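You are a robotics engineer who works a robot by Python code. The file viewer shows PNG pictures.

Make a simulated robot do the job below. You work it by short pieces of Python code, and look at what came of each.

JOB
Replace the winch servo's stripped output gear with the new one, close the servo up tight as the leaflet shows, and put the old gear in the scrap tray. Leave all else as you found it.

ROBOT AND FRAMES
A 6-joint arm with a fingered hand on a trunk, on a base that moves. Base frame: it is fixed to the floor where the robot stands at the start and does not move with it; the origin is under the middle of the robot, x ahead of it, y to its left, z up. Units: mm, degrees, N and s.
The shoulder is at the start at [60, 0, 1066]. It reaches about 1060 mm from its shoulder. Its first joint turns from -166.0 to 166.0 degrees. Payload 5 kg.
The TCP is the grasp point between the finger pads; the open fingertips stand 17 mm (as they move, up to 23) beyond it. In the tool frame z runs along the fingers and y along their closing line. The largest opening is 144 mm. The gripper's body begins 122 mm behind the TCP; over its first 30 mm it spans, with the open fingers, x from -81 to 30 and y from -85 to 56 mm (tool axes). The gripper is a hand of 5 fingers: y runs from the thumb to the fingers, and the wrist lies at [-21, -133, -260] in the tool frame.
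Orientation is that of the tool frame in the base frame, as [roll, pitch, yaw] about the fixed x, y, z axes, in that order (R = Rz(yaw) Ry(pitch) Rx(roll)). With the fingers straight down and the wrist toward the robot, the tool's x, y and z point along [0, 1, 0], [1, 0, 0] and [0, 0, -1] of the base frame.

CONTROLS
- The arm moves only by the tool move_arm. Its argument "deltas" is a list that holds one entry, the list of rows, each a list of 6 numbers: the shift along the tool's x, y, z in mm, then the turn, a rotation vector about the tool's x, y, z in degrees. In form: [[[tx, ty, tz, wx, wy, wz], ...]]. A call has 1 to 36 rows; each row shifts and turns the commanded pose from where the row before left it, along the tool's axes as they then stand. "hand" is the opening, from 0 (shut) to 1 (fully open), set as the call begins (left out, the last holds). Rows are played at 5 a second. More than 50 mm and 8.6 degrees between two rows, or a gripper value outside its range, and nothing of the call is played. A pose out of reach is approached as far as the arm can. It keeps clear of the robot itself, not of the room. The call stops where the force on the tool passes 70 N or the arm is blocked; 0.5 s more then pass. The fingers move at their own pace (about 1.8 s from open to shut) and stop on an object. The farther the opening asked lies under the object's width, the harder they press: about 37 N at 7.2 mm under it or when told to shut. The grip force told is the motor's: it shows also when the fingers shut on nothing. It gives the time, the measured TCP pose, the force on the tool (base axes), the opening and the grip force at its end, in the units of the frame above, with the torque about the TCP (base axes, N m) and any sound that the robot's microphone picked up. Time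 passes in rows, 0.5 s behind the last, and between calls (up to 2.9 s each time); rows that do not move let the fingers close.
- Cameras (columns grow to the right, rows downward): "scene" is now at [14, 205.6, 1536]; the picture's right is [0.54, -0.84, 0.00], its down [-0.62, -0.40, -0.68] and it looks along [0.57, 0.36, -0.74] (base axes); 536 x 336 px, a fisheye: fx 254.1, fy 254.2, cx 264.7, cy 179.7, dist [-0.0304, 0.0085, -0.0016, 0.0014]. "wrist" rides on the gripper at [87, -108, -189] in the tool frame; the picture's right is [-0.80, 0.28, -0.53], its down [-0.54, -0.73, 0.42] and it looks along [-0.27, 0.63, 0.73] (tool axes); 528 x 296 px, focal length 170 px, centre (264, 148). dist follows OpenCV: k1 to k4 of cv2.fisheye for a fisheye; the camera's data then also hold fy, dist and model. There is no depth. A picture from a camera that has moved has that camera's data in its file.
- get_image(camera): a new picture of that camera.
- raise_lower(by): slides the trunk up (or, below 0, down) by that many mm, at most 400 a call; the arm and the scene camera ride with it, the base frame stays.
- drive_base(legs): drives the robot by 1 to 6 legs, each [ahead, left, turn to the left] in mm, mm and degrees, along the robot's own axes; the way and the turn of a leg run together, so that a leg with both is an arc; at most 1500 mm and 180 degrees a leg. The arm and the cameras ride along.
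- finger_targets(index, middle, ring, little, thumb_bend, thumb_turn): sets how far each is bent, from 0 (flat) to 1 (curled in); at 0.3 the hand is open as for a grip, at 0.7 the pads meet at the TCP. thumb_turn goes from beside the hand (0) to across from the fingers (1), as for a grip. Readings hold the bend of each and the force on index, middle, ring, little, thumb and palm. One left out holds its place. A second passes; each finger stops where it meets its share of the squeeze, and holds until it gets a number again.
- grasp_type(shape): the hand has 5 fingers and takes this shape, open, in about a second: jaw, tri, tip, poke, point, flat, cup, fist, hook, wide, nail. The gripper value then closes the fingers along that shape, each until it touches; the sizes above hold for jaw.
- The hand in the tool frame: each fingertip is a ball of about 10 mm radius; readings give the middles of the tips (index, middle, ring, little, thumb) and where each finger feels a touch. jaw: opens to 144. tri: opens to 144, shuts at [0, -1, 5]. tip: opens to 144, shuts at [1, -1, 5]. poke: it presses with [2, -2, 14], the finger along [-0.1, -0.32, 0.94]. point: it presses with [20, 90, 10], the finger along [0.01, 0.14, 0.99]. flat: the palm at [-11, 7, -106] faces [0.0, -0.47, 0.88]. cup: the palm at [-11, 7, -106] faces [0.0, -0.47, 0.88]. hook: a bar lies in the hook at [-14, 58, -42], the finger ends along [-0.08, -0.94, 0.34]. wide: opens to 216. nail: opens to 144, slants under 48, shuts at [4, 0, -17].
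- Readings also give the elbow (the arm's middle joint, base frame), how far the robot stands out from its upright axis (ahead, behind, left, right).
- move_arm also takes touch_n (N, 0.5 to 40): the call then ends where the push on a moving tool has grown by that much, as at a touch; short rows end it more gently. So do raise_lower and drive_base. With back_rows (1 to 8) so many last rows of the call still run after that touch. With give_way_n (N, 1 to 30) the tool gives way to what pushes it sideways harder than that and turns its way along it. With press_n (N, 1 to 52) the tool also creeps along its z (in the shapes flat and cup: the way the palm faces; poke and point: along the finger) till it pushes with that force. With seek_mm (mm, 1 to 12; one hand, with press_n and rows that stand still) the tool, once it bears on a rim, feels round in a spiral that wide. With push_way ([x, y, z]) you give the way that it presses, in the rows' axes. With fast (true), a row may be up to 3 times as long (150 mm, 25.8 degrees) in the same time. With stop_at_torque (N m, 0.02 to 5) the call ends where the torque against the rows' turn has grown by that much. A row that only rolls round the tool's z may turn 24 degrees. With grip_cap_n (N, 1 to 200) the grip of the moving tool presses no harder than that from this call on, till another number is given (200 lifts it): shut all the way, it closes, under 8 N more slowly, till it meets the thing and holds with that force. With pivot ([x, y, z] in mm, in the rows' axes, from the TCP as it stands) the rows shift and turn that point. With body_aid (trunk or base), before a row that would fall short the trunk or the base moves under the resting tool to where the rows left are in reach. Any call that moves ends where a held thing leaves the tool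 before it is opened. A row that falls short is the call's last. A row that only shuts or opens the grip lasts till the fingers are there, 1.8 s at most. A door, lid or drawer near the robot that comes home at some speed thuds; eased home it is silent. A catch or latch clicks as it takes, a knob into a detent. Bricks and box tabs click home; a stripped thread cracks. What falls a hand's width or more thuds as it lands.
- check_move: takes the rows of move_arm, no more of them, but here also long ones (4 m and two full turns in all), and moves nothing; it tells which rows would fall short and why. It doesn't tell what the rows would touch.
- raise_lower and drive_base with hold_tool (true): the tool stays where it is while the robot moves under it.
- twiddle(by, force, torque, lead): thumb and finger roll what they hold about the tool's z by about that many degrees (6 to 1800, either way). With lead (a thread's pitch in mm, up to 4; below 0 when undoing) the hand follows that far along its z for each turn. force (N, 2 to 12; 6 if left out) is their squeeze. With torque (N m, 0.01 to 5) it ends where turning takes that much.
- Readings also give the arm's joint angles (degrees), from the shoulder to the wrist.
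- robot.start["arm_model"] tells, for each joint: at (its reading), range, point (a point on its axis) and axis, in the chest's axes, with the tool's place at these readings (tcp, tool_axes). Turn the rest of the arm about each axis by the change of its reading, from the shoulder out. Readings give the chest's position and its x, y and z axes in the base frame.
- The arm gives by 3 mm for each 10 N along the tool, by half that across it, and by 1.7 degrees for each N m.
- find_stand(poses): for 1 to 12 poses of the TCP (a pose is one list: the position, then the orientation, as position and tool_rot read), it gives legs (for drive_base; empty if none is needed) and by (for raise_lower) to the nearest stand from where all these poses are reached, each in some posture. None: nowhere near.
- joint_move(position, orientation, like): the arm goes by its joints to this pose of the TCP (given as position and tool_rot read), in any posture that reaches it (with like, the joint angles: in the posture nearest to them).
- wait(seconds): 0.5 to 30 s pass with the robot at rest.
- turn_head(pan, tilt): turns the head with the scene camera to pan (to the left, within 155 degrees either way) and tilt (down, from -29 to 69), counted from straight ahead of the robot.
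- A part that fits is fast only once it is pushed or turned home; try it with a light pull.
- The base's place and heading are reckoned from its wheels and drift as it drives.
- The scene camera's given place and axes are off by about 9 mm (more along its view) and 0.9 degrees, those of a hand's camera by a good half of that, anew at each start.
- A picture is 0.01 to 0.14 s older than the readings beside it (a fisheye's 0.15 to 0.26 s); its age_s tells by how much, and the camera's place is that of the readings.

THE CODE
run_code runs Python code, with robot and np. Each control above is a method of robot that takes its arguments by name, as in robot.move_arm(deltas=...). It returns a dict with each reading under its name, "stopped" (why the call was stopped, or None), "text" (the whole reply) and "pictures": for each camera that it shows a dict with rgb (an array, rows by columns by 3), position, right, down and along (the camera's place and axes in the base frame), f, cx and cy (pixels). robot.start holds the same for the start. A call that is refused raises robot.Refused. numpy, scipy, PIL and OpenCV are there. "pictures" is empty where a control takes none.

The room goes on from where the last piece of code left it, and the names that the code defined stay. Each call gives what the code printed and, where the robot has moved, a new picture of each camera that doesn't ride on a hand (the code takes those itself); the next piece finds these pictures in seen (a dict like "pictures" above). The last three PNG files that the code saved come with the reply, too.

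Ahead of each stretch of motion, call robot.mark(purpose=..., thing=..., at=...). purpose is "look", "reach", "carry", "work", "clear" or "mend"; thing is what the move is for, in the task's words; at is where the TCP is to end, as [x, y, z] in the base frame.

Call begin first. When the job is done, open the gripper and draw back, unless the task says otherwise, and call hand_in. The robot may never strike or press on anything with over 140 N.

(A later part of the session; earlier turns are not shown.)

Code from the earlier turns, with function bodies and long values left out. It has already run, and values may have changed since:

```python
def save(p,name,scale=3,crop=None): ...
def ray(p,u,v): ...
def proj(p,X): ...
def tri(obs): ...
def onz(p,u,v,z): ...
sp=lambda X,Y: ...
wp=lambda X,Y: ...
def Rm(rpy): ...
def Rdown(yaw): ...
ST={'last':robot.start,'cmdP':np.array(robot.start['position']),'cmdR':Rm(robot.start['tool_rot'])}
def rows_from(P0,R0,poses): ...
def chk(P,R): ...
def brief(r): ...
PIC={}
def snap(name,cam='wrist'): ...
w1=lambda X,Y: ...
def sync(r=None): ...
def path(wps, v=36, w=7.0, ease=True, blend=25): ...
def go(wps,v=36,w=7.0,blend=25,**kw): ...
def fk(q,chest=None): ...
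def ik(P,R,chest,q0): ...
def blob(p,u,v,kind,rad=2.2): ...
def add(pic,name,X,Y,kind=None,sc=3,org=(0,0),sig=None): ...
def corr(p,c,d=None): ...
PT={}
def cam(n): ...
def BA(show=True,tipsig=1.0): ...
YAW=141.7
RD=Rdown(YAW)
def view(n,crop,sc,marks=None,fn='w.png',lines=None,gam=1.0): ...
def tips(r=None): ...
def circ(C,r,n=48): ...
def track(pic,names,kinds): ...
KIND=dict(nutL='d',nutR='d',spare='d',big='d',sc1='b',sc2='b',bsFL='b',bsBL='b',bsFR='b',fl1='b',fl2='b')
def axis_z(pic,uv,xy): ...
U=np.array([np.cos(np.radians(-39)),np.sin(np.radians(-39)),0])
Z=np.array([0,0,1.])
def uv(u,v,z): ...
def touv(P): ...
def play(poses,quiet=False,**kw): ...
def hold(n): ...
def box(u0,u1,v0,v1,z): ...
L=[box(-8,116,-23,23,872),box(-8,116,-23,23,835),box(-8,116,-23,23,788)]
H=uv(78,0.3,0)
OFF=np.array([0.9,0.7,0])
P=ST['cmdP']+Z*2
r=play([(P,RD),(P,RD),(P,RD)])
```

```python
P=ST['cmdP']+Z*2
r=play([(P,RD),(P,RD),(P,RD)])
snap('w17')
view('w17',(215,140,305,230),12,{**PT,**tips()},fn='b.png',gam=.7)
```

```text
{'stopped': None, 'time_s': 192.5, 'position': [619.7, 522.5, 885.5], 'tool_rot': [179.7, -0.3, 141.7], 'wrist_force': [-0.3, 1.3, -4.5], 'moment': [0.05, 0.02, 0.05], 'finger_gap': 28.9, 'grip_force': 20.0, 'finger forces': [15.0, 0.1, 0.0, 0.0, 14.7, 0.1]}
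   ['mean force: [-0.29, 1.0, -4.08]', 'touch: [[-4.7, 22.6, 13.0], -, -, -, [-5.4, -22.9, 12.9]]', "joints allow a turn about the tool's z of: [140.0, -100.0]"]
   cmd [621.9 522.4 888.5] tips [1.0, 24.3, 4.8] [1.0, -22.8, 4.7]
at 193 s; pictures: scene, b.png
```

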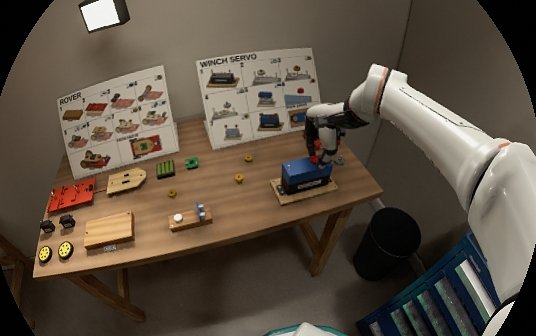

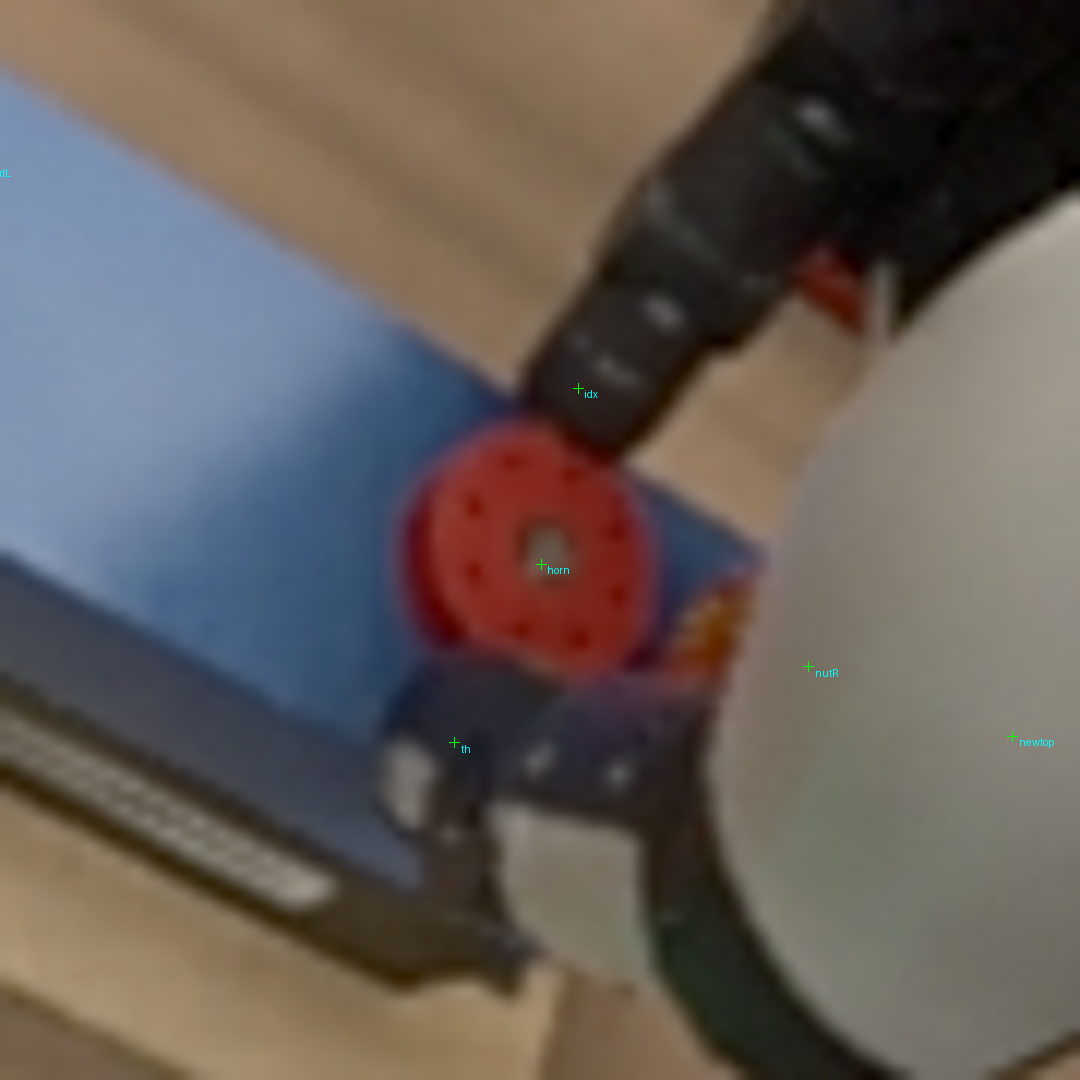

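```python
robot.mark(purpose='mend',thing='horn',at=(H+Z*887.5).round().tolist())
P=np.array([621.9,522.4,887.8])
r=play([(P,RD)]*2,hand=0.26)
```

```text
{'stopped': None, 'time_s': 194.3, 'position': [621.8, 521.5, 886.8], 'tool_rot': [179.6, -0.2, 141.6], 'wrist_force': [0.5, 0.4, 0.2], 'moment': [0.01, -0.01, 0.01], 'finger_gap': 39.8, 'grip_force': 0.0, 'finger forces': [0.0, 0.1, 0.0, 0.0, 0.0, 0.0]}
   ["joints allow a turn about the tool's z of: [140.0, -100.0]"]
   cmd [621.9 522.4 887.8] tips [0.0, 28.7, 5.9] [0.0, -29.6, 4.2]
at 194 s; pictures: scene
```

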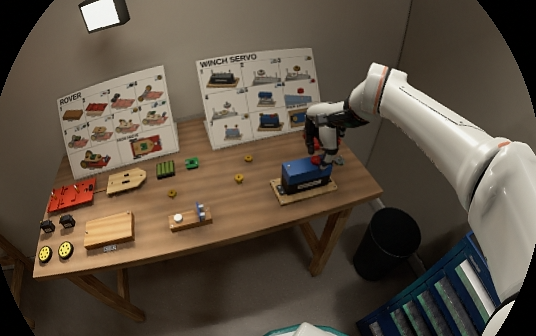

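```python
P=np.array([621.7,522.7,888.4])
r=play([(P,RD)]*4,hand=0,grip_cap_n=20)
snap('w18')
view('w18',(215,140,305,230),12,{**PT,**tips()},fn='b.png',gam=.7)
```

```text
{'stopped': None, 'time_s': 196.4, 'position': [621.2, 521.8, 887.6], 'tool_rot': [179.6, -0.2, 141.6], 'wrist_force': [0.7, -0.1, 1.1], 'moment': [0.0, 0.0, 0.01], 'finger_gap': 24.3, 'grip_force': 20.7, 'finger forces': [18.4, 0.0, 0.0, 0.0, 17.9, 0.0]}
   ['mean force: [-0.3, -0.44, 1.55]', 'touch: [[1.8, 14.4, 6.6], -, -, -, [0.8, -16.6, 5.5]]', "joints allow a turn about the tool's z of: [140.0, -100.0]"]
   cmd [621.7 522.7 888.4] tips [0.5, 19.9, 4.7] [0.2, -23.8, 4.0]
at 196 s; pictures: scene, b.png
```

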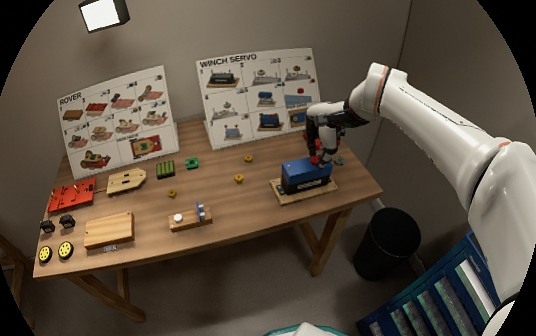

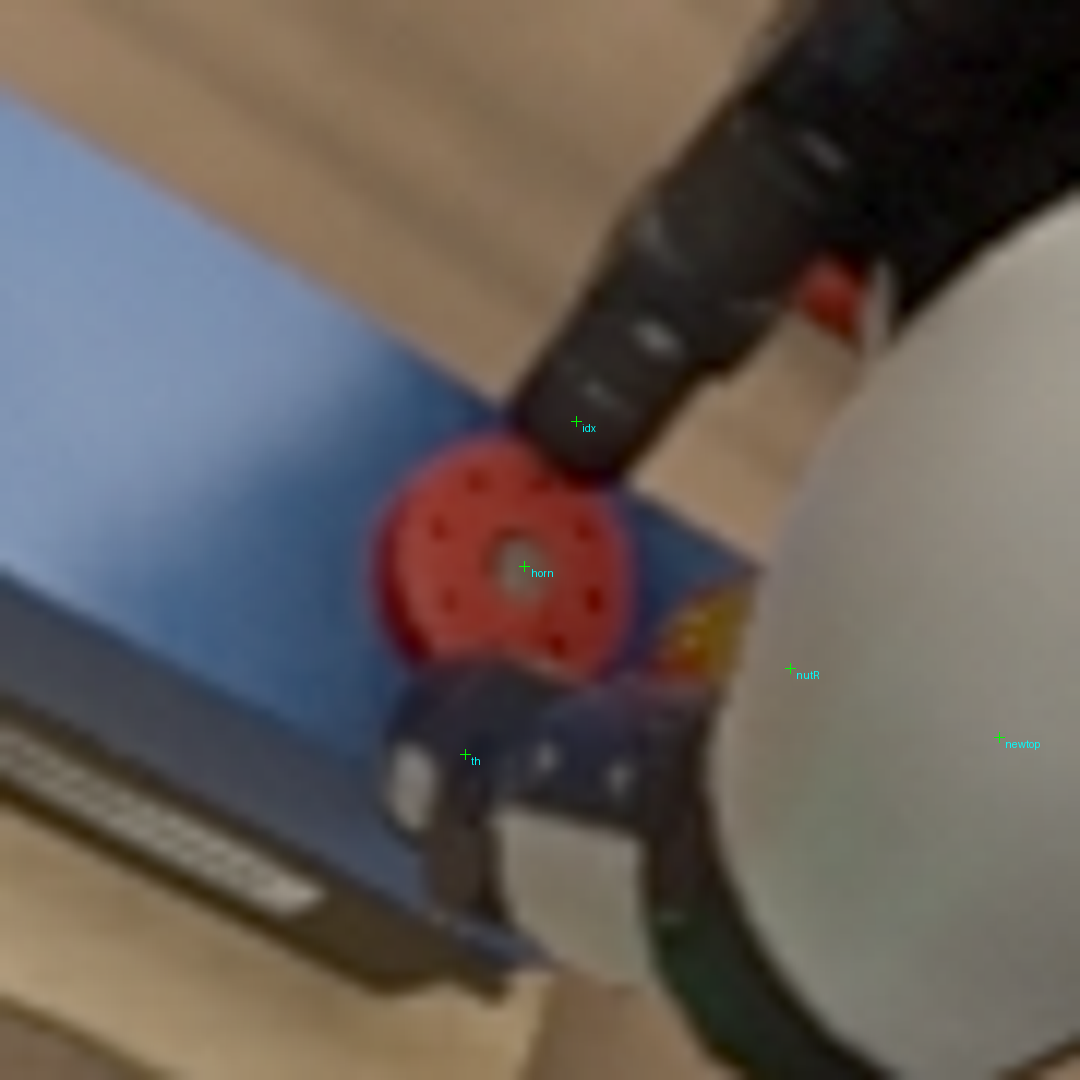

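```python
robot.mark(purpose='work',thing='horn',at=(H+Z*912).round().tolist())
P=ST['cmdP'].copy()
r=play([(P+Z*z,RD) for z in (2,4,6,8,10,13,16,20,24)],grip_cap_n=28,touch_n=25)
snap('w19'); snap('s19','scene')
view('w19',(215,140,305,230),12,{**PT,**tips()},fn='b.png',gam=.7)
view('s19',(275,125,355,200),14,{**PT,**tips()},fn='s.png',gam=.7)
```

```text
{'stopped': None, 'time_s': 198.5, 'position': [621.7, 524.2, 911.3], 'tool_rot': [179.6, -0.2, 141.6], 'wrist_force': [0.3, -0.2, -0.7], 'moment': [-0.03, -0.04, 0.01], 'finger_gap': 16.3, 'grip_force': 28.3, 'finger forces': [18.3, 0.1, 0.1, 0.0, 19.8, 0.0]}
   ['touch: [[2.7, 10.8, 13.7], -, -, -, [-0.1, -17.0, 14.4]]', "joints allow a turn about the tool's z of: [140.0, -90.0]"]
   cmd [621.7 522.7 912.4] tips [1.5, 10.2, 3.3] [-0.4, -13.4, 2.0]
at 199 s; pictures: scene, b.png, s.png
```

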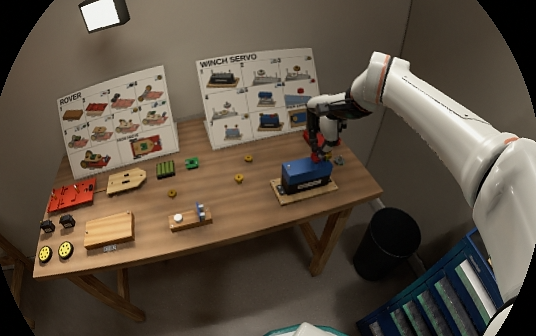

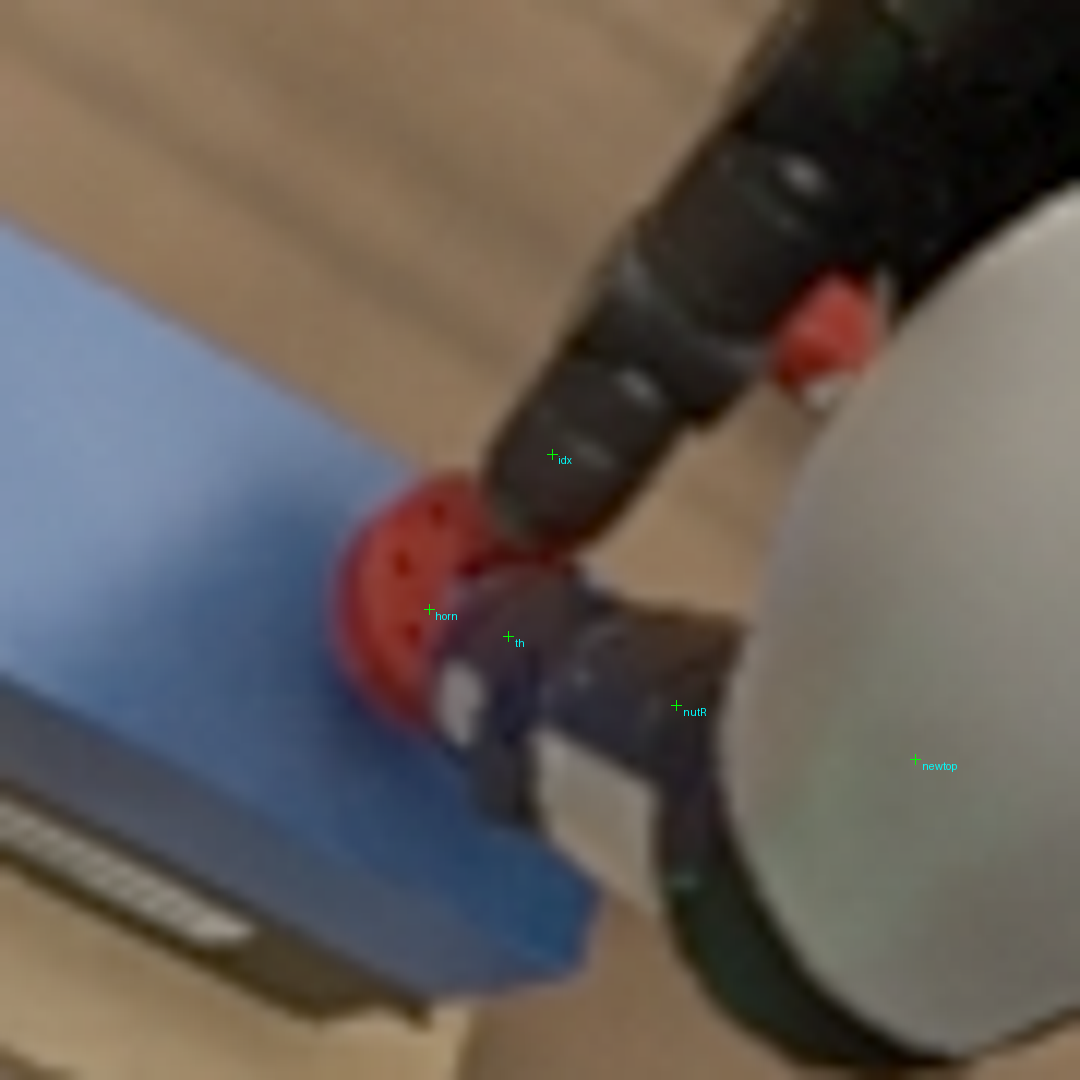

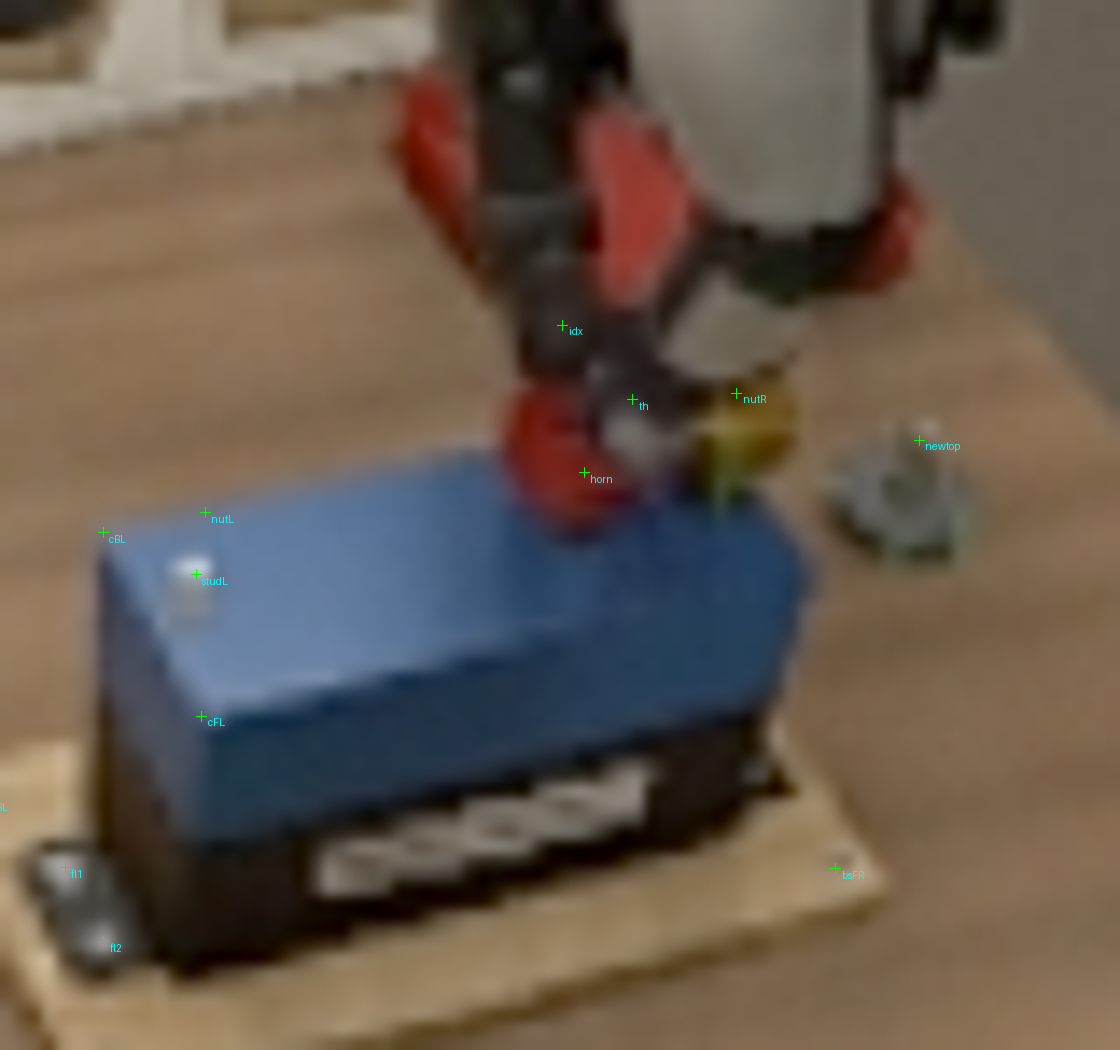

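```python
def totool(pic,X): p=PIC[pic]; return Rm(p['rot']).T@(np.array(X)-p['tcp'])
def onplane(pic,u,v,n,d):
    o,dr=ray(cam(pic),u,v); n=np.array(n); return o+dr*(d-o@n)/(dr@n)
def px(X,Y,sc,org): return org[0]+X/sc-.5,org[1]+Y/sc-.5
for a,b in [((476,480),(440,512)),((437,528),(403,562)),((447,600),(413,632))]:
    A=onplane('w18',*px(*a,12,(215,140)),Z,882)
    B=onplane('w19',*px(*b,12,(215,140)),U,A@U)
    print(touv(A),touv(B))
```

```text
[ 68.3   6.9 882. ] [ 68.3   3.7 898.7]
[ 66.   -1.1 882. ] [ 66.   -4.8 899.8]
[ 70.3  -8.1 882. ] [ 70.3 -11.5 899.8]
at 199 s; pictures: none, as the robot has not moved
```

```python
HP=uv(-110,-10,0)
robot.mark(purpose='carry',thing='horn',at=(HP+Z*803).round().tolist())
r=go([(uv(62,0,918),RD),(uv(-95,-8,918),RD),(HP+Z*880,RD),(HP+Z*815,RD)],v=22,grip_cap_n=14)
snap('w20')
view('w20',(215,140,305,230),12,{**PT,**tips()},fn='a.png',gam=.7)
if not r['stopped']:
    r=go([(HP+Z*794,RD)],v=2.0,touch_n=2)
    snap('w21')
    view('w21',(215,140,305,230),12,{**PT,**tips()},fn='b.png',gam=.7)
```

```text
{'stopped': None, 'time_s': 202.0, 'position': [467.1, 632.8, 815.9], 'tool_rot': [179.6, -0.2, 141.6], 'wrist_force': [0.0, -0.1, -0.4], 'moment': [-0.01, 0.01, -0.04], 'finger_gap': 16.9, 'grip_force': 13.8, 'finger forces': [5.7, 0.0, 0.1, 0.0, 6.6, 0.0]}
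   ['touch: [[5.7, 11.7, 14.7], -, -, -, [2.2, -16.8, 15.3]]', "joints allow a turn about the tool's z of: [160.0, 0.0]"]
   cmd [468.4 632.1 815. ] tips [2.9, 10.5, 4.2] [-1.0, -14.4, 1.6]
{'stopped': "stopped in row 9: the force on the tool changed by as much as was asked; the commanded pose now lies on the row's line, as far along as the tool got", 'time_s': 204.3, 'position': [468.3, 632.8, 801.3], 'tool_rot': [179.6, -0.2, 141.6], 'wrist_force': [-0.5, 0.3, 0.4], 'moment': [0.01, -0.02, 0.01], 'finger_gap': 17.2, 'grip_force': 13.7, 'finger forces': [6.4, 0.1, 0.0, 0.1, 6.8, 0.1]}
   ['touch: [[6.0, 11.9, 14.8], -, -, -, [1.7, -17.5, 14.7]]', "joints allow a turn about the tool's z of: [0.0, 0.0]", "stopped in row 9: the force on the tool changed by as much as was asked; the commanded pose now lies on the row's line, as far along as the tool got"]
   cmd [468.4 632.1 801.3] tips [2.9, 10.5, 4.2] [-1.0, -14.4, 1.6]
at 204 s; pictures: scene, a.png, b.png
```

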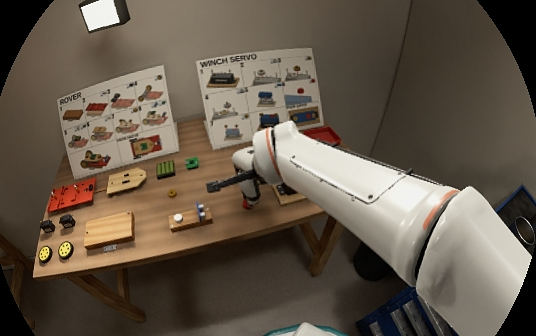

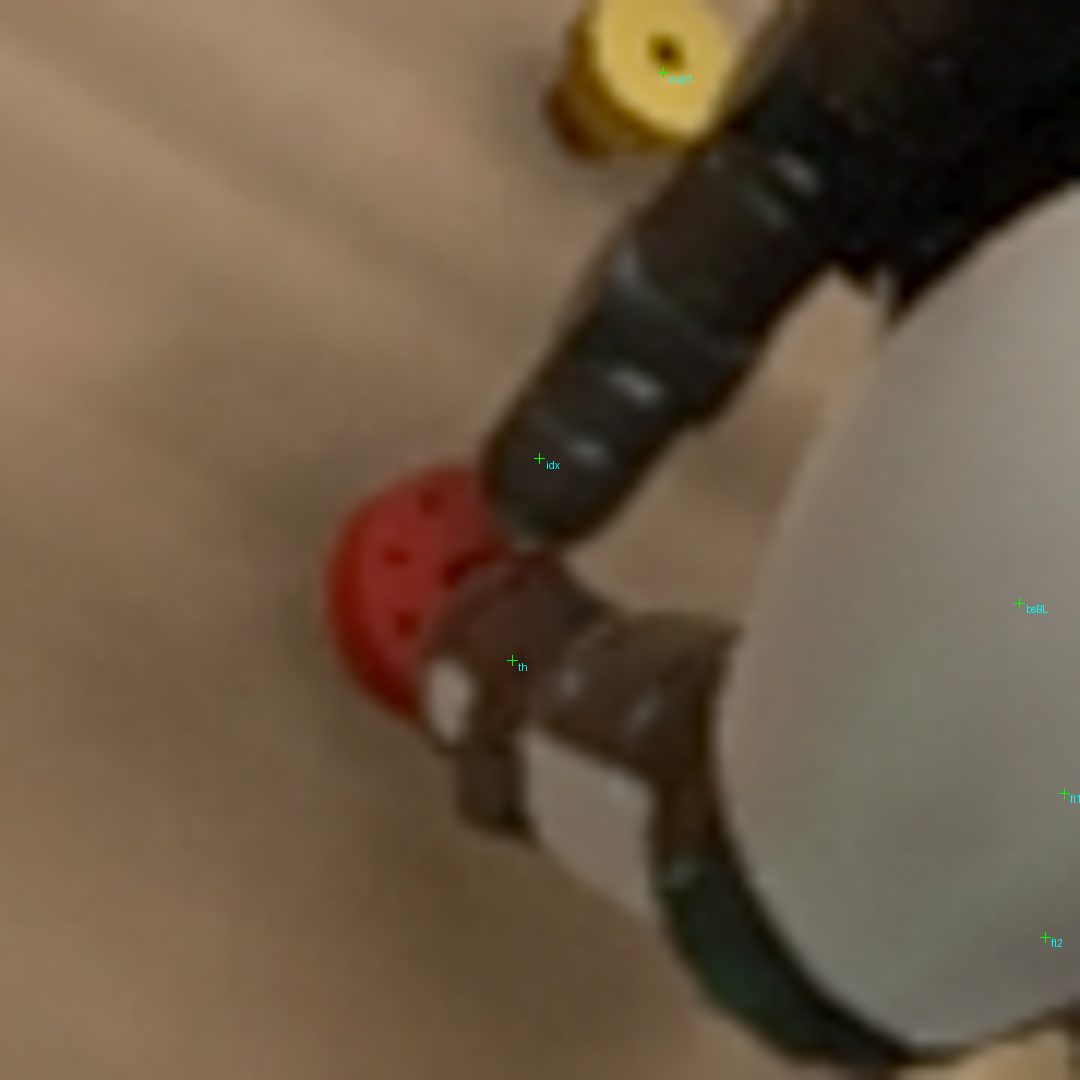

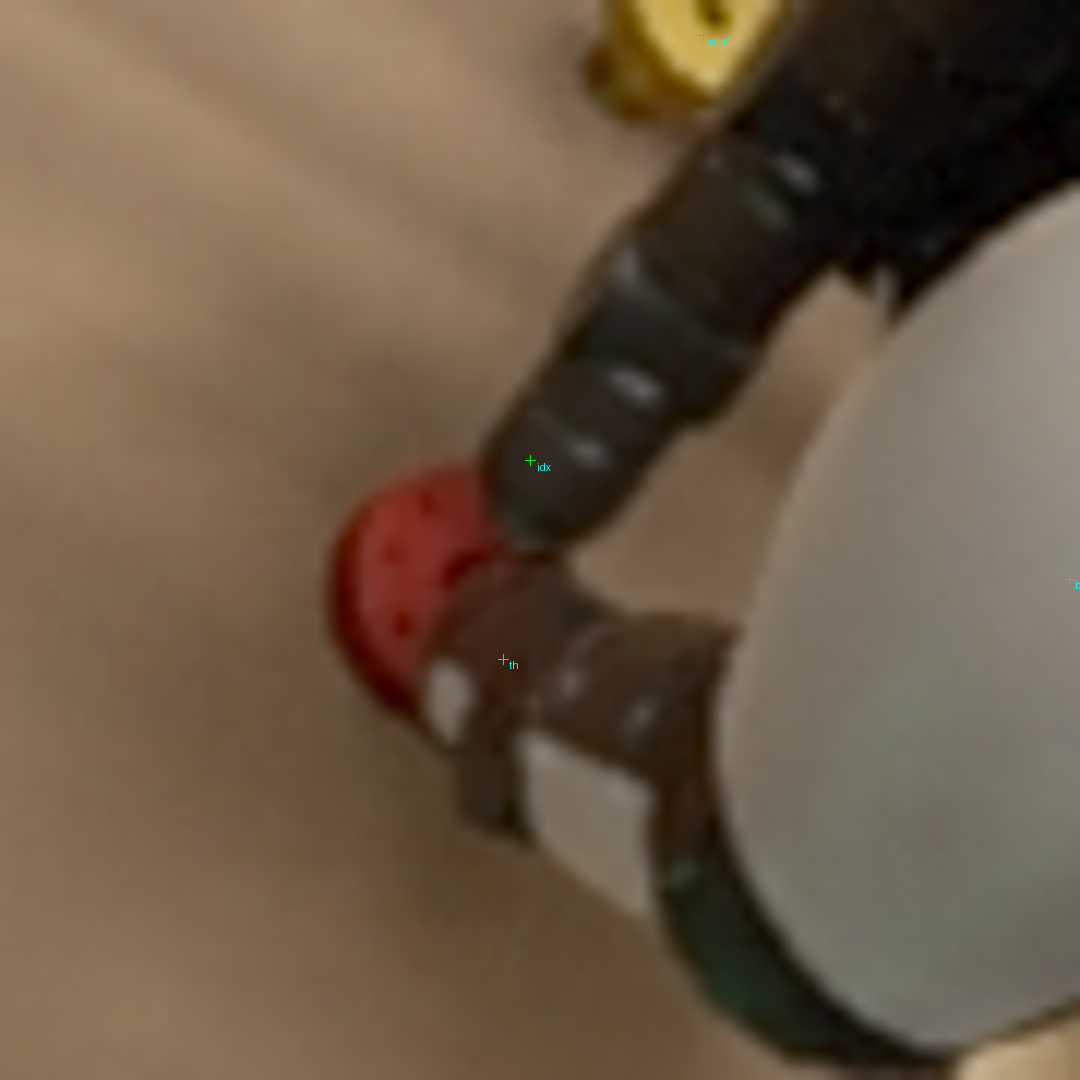

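```python
robot.mark(purpose='clear',thing='horn',at=(HP+Z*830).round().tolist())
r=play(hold(2)+path([(HP+Z*830,RD)],v=20),hand=0.33)
snap('w22')
NR=uv(108.2,0.3,0)
robot.mark(purpose='reach',thing='right thumb nut',at=(NR+Z*891).round().tolist())
r=go([(uv(-95,-8,925),RD),(uv(80,0,930),RD),(NR+OFF+Z*918,RD)])
snap('w23'); snap('s23','scene')
view('w22',(195,100,305,240),9,{**PT,**tips()},fn='a.png',gam=.7)
view('w23',(185,130,305,240),11,{**PT,**tips()},fn='b.png',gam=.7,lines=[circ(PT['nutR'],12)])
view('s23',(225,125,355,215),10,{**PT,**tips()},fn='s.png',gam=.7)
```

```text
{'stopped': None, 'time_s': 206.6, 'position': [468.4, 632.8, 830.5], 'tool_rot': [179.6, -0.2, 141.6], 'wrist_force': [-0.5, -0.5, 0.0], 'moment': [0.0, -0.03, 0.03], 'finger_gap': 47.5, 'grip_force': 0.1, 'finger forces': [0.0, 0.0, 0.0, 0.0, 0.0, 0.0]}
   ["joints allow a turn about the tool's z of: [150.0, 0.0]"]
   cmd [468.4 632.1 830. ] tips [-0.1, 33.8, 5.9] [0.0, -36.1, 3.6]
{'stopped': None, 'time_s': 209.1, 'position': [643.8, 503.6, 918.2], 'tool_rot': [179.7, -0.3, 141.6], 'wrist_force': [-0.4, 0.1, 0.3], 'moment': [-0.02, -0.03, -0.01], 'finger_gap': 47.5, 'grip_force': 0.1, 'finger forces': [0.1, 0.0, 0.1, 0.0, 0.0, 0.1]}
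   ["joints allow a turn about the tool's z of: [140.0, -90.0]"]
   cmd [645.4 503.4 918. ] tips [-0.1, 33.8, 5.9] [0.0, -36.1, 3.6]
at 209 s; pictures: scene, a.png, b.png, s.png
```

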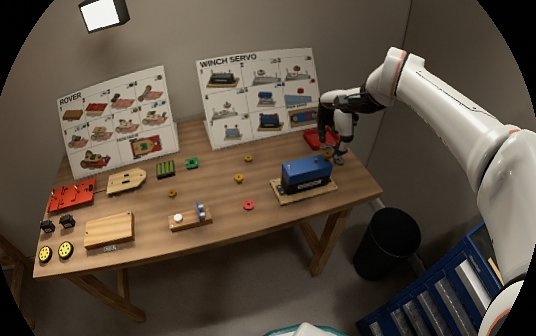

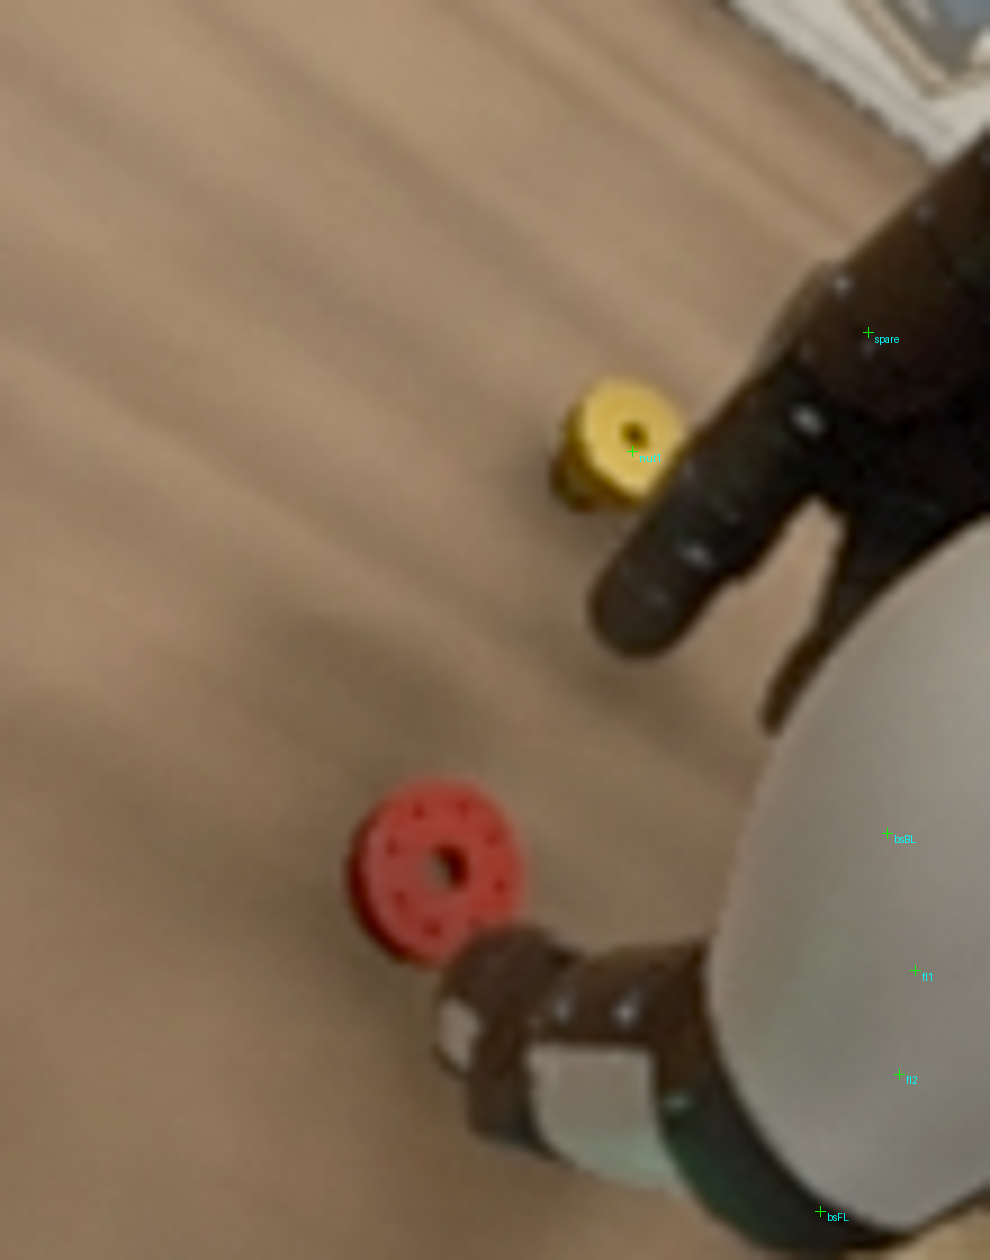

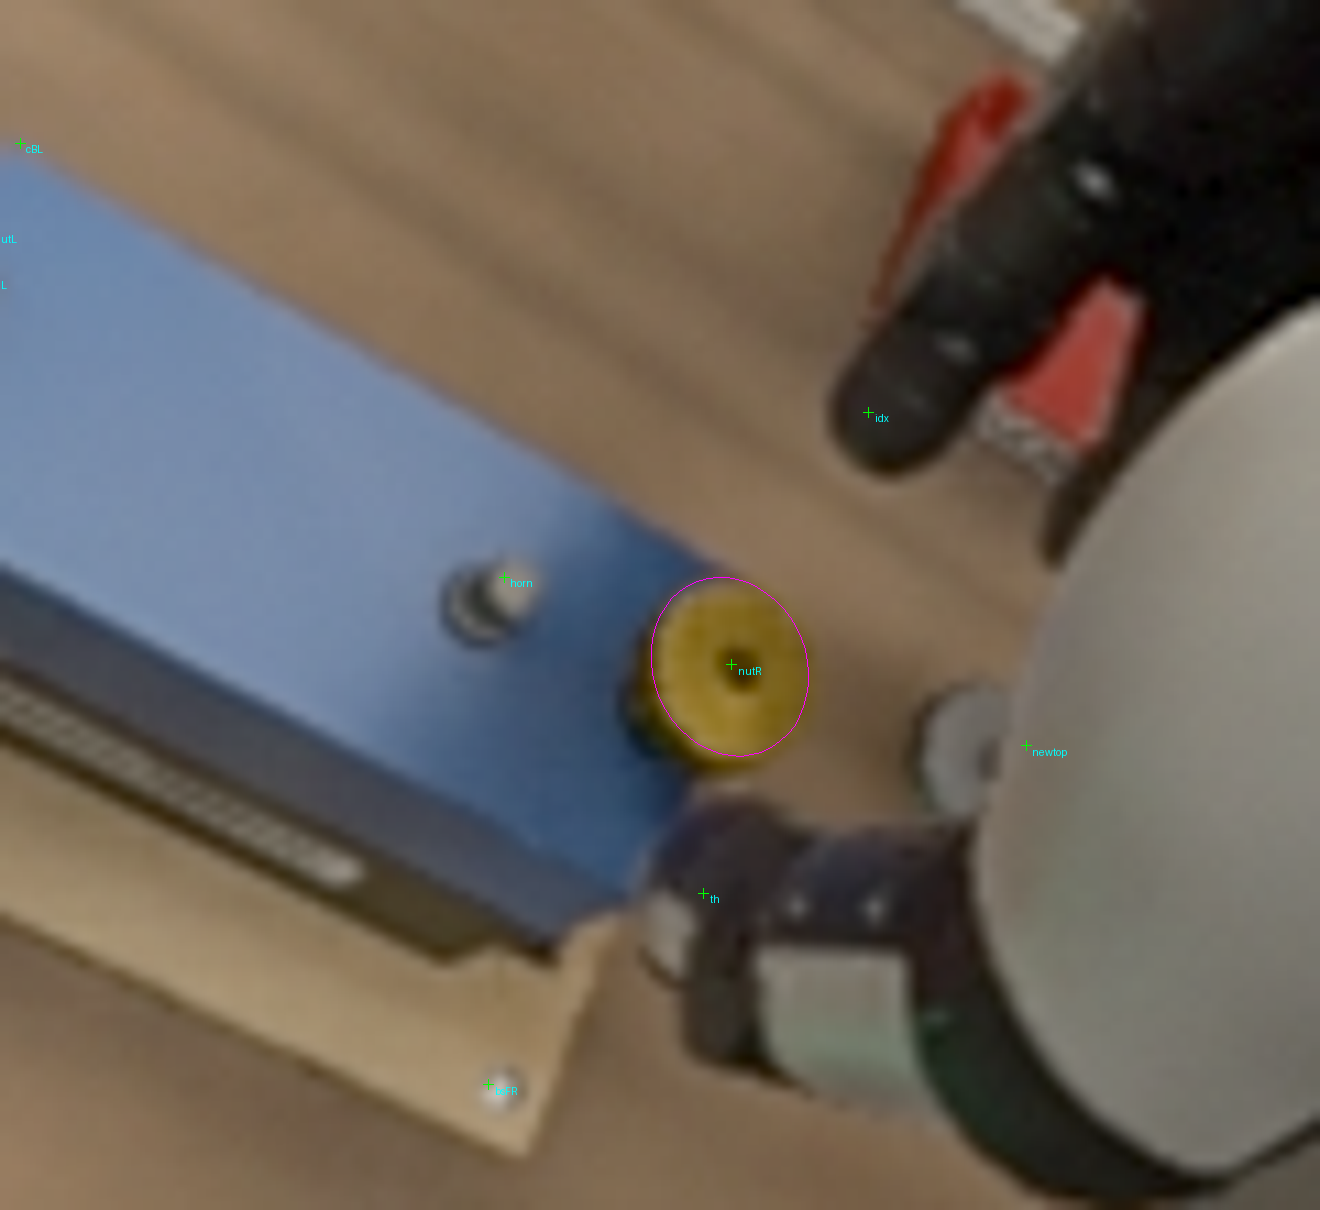

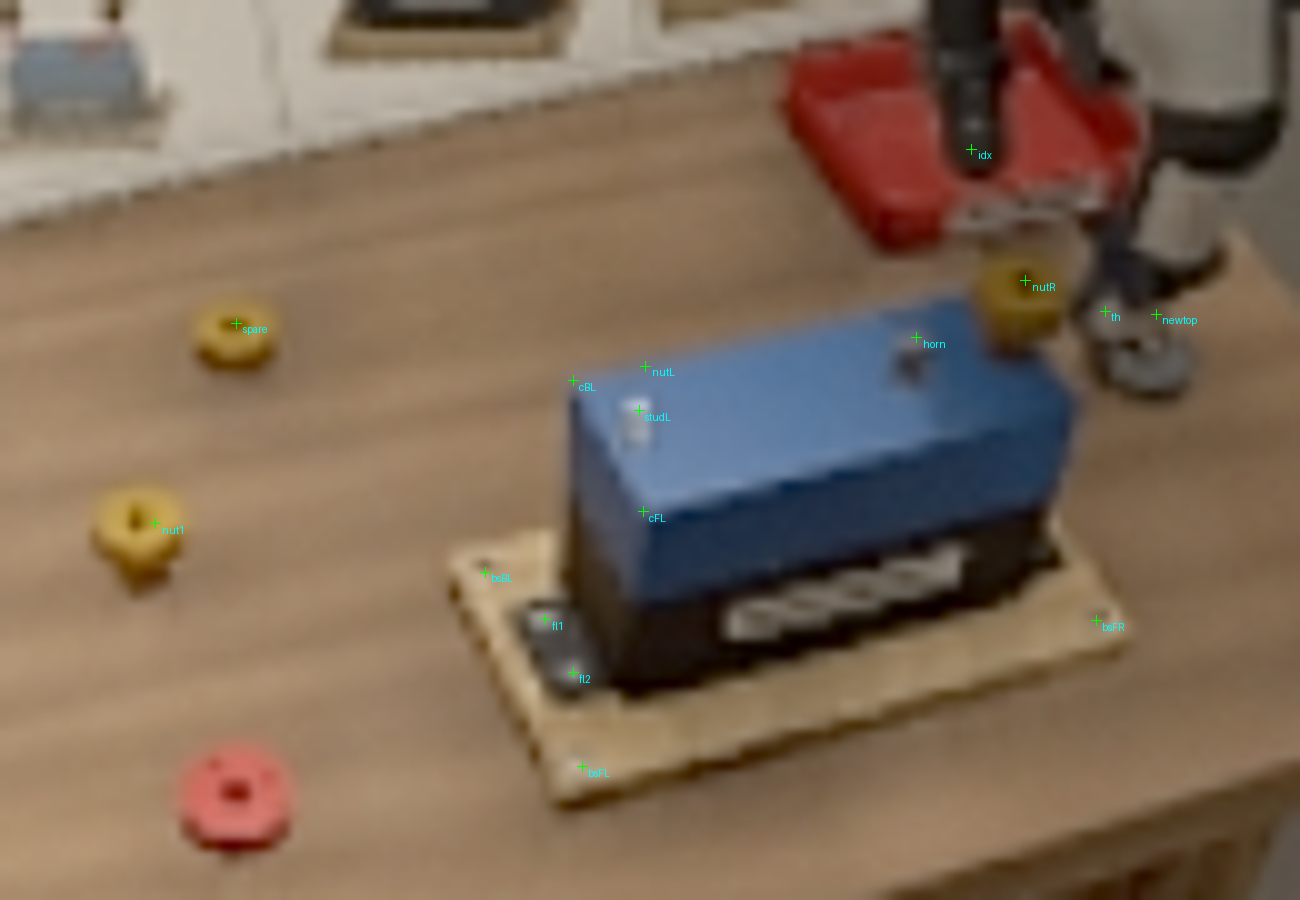

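```python
_rf=rows_from
def rows_from(P0,R0,poses): return [[round(x,6)+0.0 for x in row] for row in _rf(P0,R0,poses)]
q0=np.array(ST['last']['joint angles']); ch=np.array(ST['last']['chest position'])
for y in (82,102,122,142,172,202): print(y,ik(NR+Z*893,Rdown(y),ch,q0))
NRC=np.array([645.6,503.3,0])
def roll(y0,y1,P,step=18):
    n=int(np.ceil(abs(y1-y0)/step))+1; w=np.ones(n); w[0]=w[-1]=.5
    return [(P,Rdown(y0+(y1-y0)*f)) for f in np.cumsum(w)/w.sum()]
def line(r,tag=''):
    t=[l for l in r['text'].split('\n') if l.startswith('touch') or 'sound' in l or 'heard' in l]
    print(tag,r['stopped'],r['time_s'],touv(r['position']),r['tool_rot'],'F',r['wrist_force'],'M',r['moment'],'gap',r['finger_gap'],t)
r=go([(NRC+Z*905,Rdown(YAW-45)),(NRC+Z*893.5,Rdown(YAW-60))],v=12,w=8,hand=0.26,quiet=True); line(r)
robot.mark(purpose='work',thing='right thumb nut',at=(NR+Z*894).round().tolist())
r=play(hold(1),hand=0,grip_cap_n=12,quiet=True); line(r)
r=play(roll(YAW-60,YAW+60,ST['cmdP']),quiet=True); line(r)
snap('w24')
view('w24',(195,130,305,240),11,{**PT,**tips()},fn='b.png',gam=.7,lines=[circ(PT['nutR'],12)])
```

```text
82 (array([-45.,   3.,   0.,  99., -53.,  69.,  47.]), np.float64(0.0))
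102 (array([-40.,  -1.,   0., 104., -37.,  54.,  25.]), np.float64(0.0))
122 (array([-34.,  -2.,   0., 104., -14.,  47., -10.]), np.float64(0.0))
142 (array([-28.,   1.,   0., 102.,   6.,  53., -48.]), np.float64(0.0))
172 (array([-23.,   9.,   0.,  91.,  14.,  75., -92.]), np.float64(0.0))
202 (array([ -22.,   21.,    0.,   76.,    5.,  102., -126.]), np.float64(0.0))
 None 211.4 [107.4   1.7 894.3] [179.9, -0.6, 81.5] F [0.3, -0.6, -0.3] M [-0.03, -0.01, 0.0] gap 37.7 []
 None 212.9 [107.1   1.8 893.8] [179.9, -0.5, 81.6] F [0.2, 1.2, 0.7] M [0.01, 0.0, -0.02] gap 20.2 ['touch: [[-1.1, 10.9, 5.5], -, -, -, [-1.7, -12.7, 4.1]]']
 None 215.3 [107.    1.6 893.4] [179.7, 0.4, -158.5] F [-5.4, 0.8, 0.3] M [-0.01, 0.04, 0.0] gap 19.9 ['touch: [[1.0, 11.5, 5.9], -, -, -, [2.4, -13.2, 3.5]]']
at 215 s; pictures: scene, b.png
```

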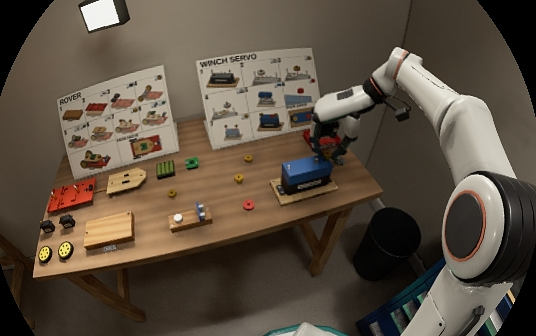

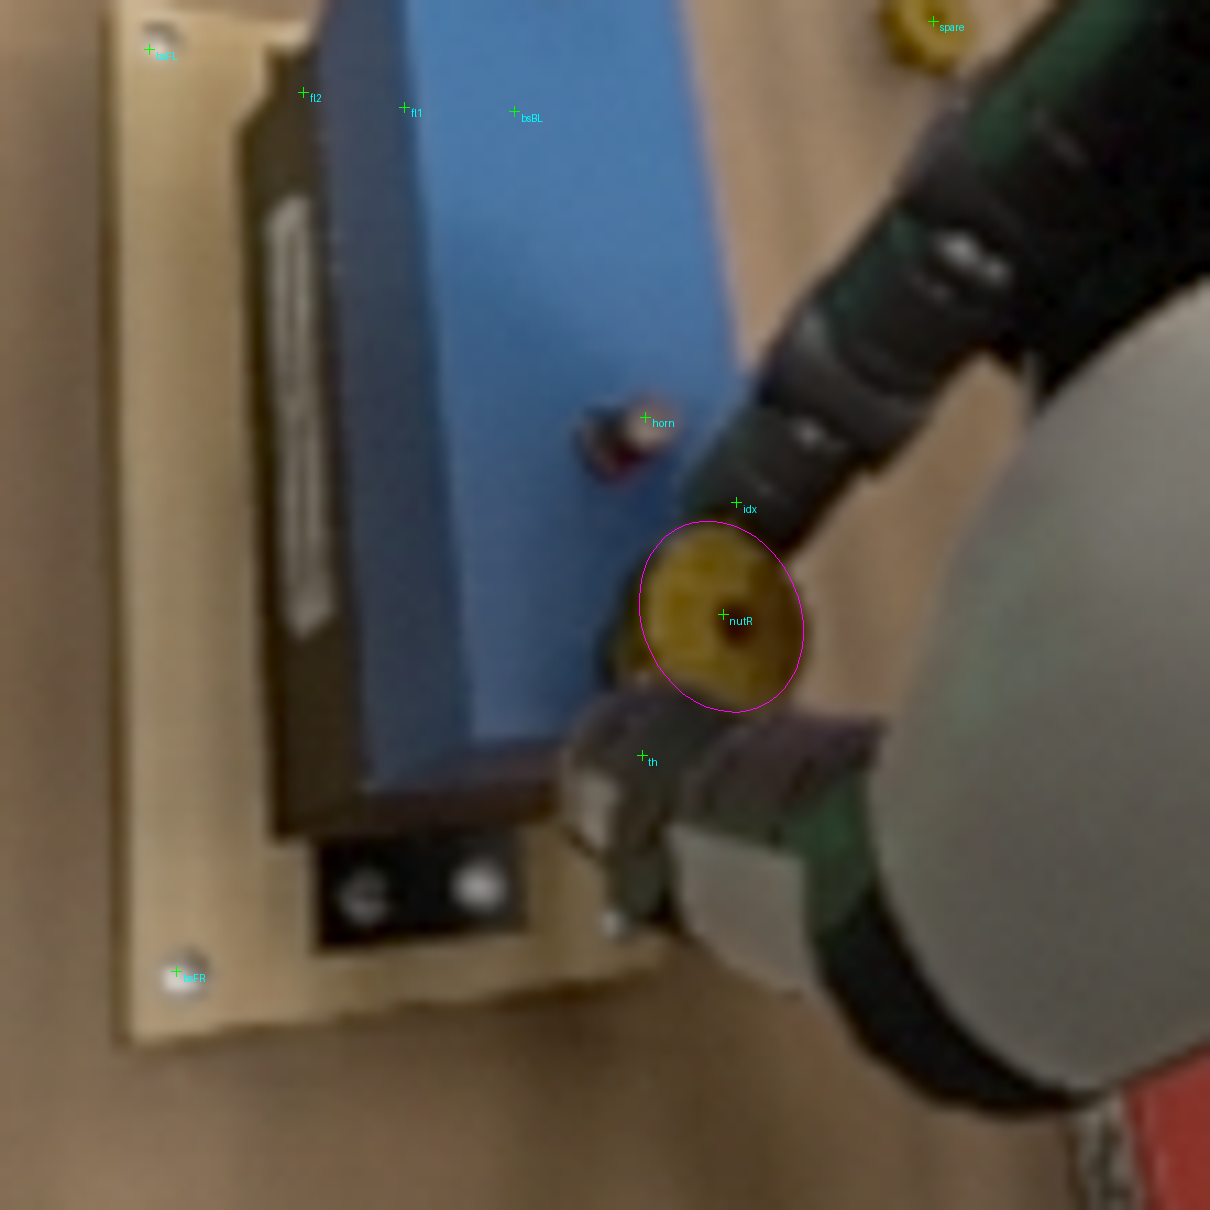

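```python
NRC=uv(108.5,-0.2,0)
def undo_stroke(C,z,a=60,cap=12):
    P=C+Z*z; y1=YAW+a; y0=YAW-a
    r=play(hold(1)+[(P,Rdown(y1-6))]+roll(y1-6,y0,P,22),hand=0.225,quiet=True)
    if r['stopped']: line(r,'back'); return r
    r=play(hold(1)+roll(y0,y1,P),hand=0,grip_cap_n=cap,quiet=True); line(r)
    return r
for k in range(1,10):
    r=undo_stroke(NRC,893.3+k/3)
    if r['stopped']: break
snap('w25')
view('w25',(195,130,305,240),11,{**PT,**tips()},fn='b.png',gam=.7,lines=[circ(PT['nutR'],12)])
```

```text
None 223.2 [107.3   1.3 893.8] [179.7, 0.5, -158.4] F [0.4, 0.9, 0.9] M [0.0, 0.03, -0.04] gap 19.3 ['touch: [[0.5, 12.4, 5.7], -, -, -, [0.9, -11.9, 3.8]]']
 None 230.2 [108.9  -1.6 895.5] [179.8, 0.4, -158.5] F [-0.4, 2.8, -0.1] M [0.02, 0.0, -0.02] gap 19.4 ['touch: [[1.8, 11.3, 6.2], -, -, -, [0.4, -11.0, 3.9]]']
 None 237.2 [107.6   1.2 895.1] [179.9, 0.5, -158.5] F [1.6, 1.8, 0.9] M [0.03, 0.04, -0.04] gap 21.6 ['touch: [[0.8, 12.1, 5.2], -, -, -, [-0.2, -12.0, 4.3]]']
 None 244.2 [1.089e+02 2.000e-01 8.940e+02] [179.8, 0.6, -158.1] F [2.2, 0.9, -0.4] M [0.05, 0.01, -0.04] gap 18.1 ['touch: [[1.7, 12.5, 5.4], -, -, -, [0.0, -10.5, 3.8]]']
 None 251.0 [1.071e+02 5.000e-01 8.948e+02] [179.5, 0.4, -158.3] F [1.7, 3.2, 0.0] M [0.03, 0.0, -0.03] gap 18.2 ['touch: [[1.6, 13.0, 6.2], -, -, -, [0.1, -11.8, 3.7]]']
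 None 258.9 [1.074e+02 8.000e-01 8.960e+02] [179.6, 0.5, -158.1] F [3.2, 2.3, 0.7] M [0.03, -0.03, -0.03] gap 20.9 ['touch: [[1.3, 11.8, 5.7], -, -, -, [0.3, -11.7, 3.7]]']
 None 265.4 [107.4   0.9 895.7] [179.8, 0.7, -158.5] F [-1.0, 2.6, 2.9] M [0.06, 0.01, 0.02] gap 18.0 ['touch: [[1.3, 11.5, 5.4], -, -, -, [-0.3, -12.6, 3.8]]']
 None 272.7 [ 1.076e+02 -2.000e-01  8.964e+02] [179.7, 0.6, -158.4] F [0.0, 2.9, 1.7] M [0.01, -0.03, -0.01] gap 20.6 ['touch: [[1.3, 12.8, 5.4], -, -, -, [-0.3, -12.3, 4.0]]']
 None 279.5 [1.076e+02 4.000e-01 8.955e+02] [179.5, 0.6, -158.7] F [2.5, 1.4, -0.2] M [0.02, -0.02, -0.03] gap 17.9 ['touch: [[1.5, 12.2, 6.4], -, -, -, [0.1, -11.0, 4.7]]']
at 280 s; pictures: scene, b.png
```

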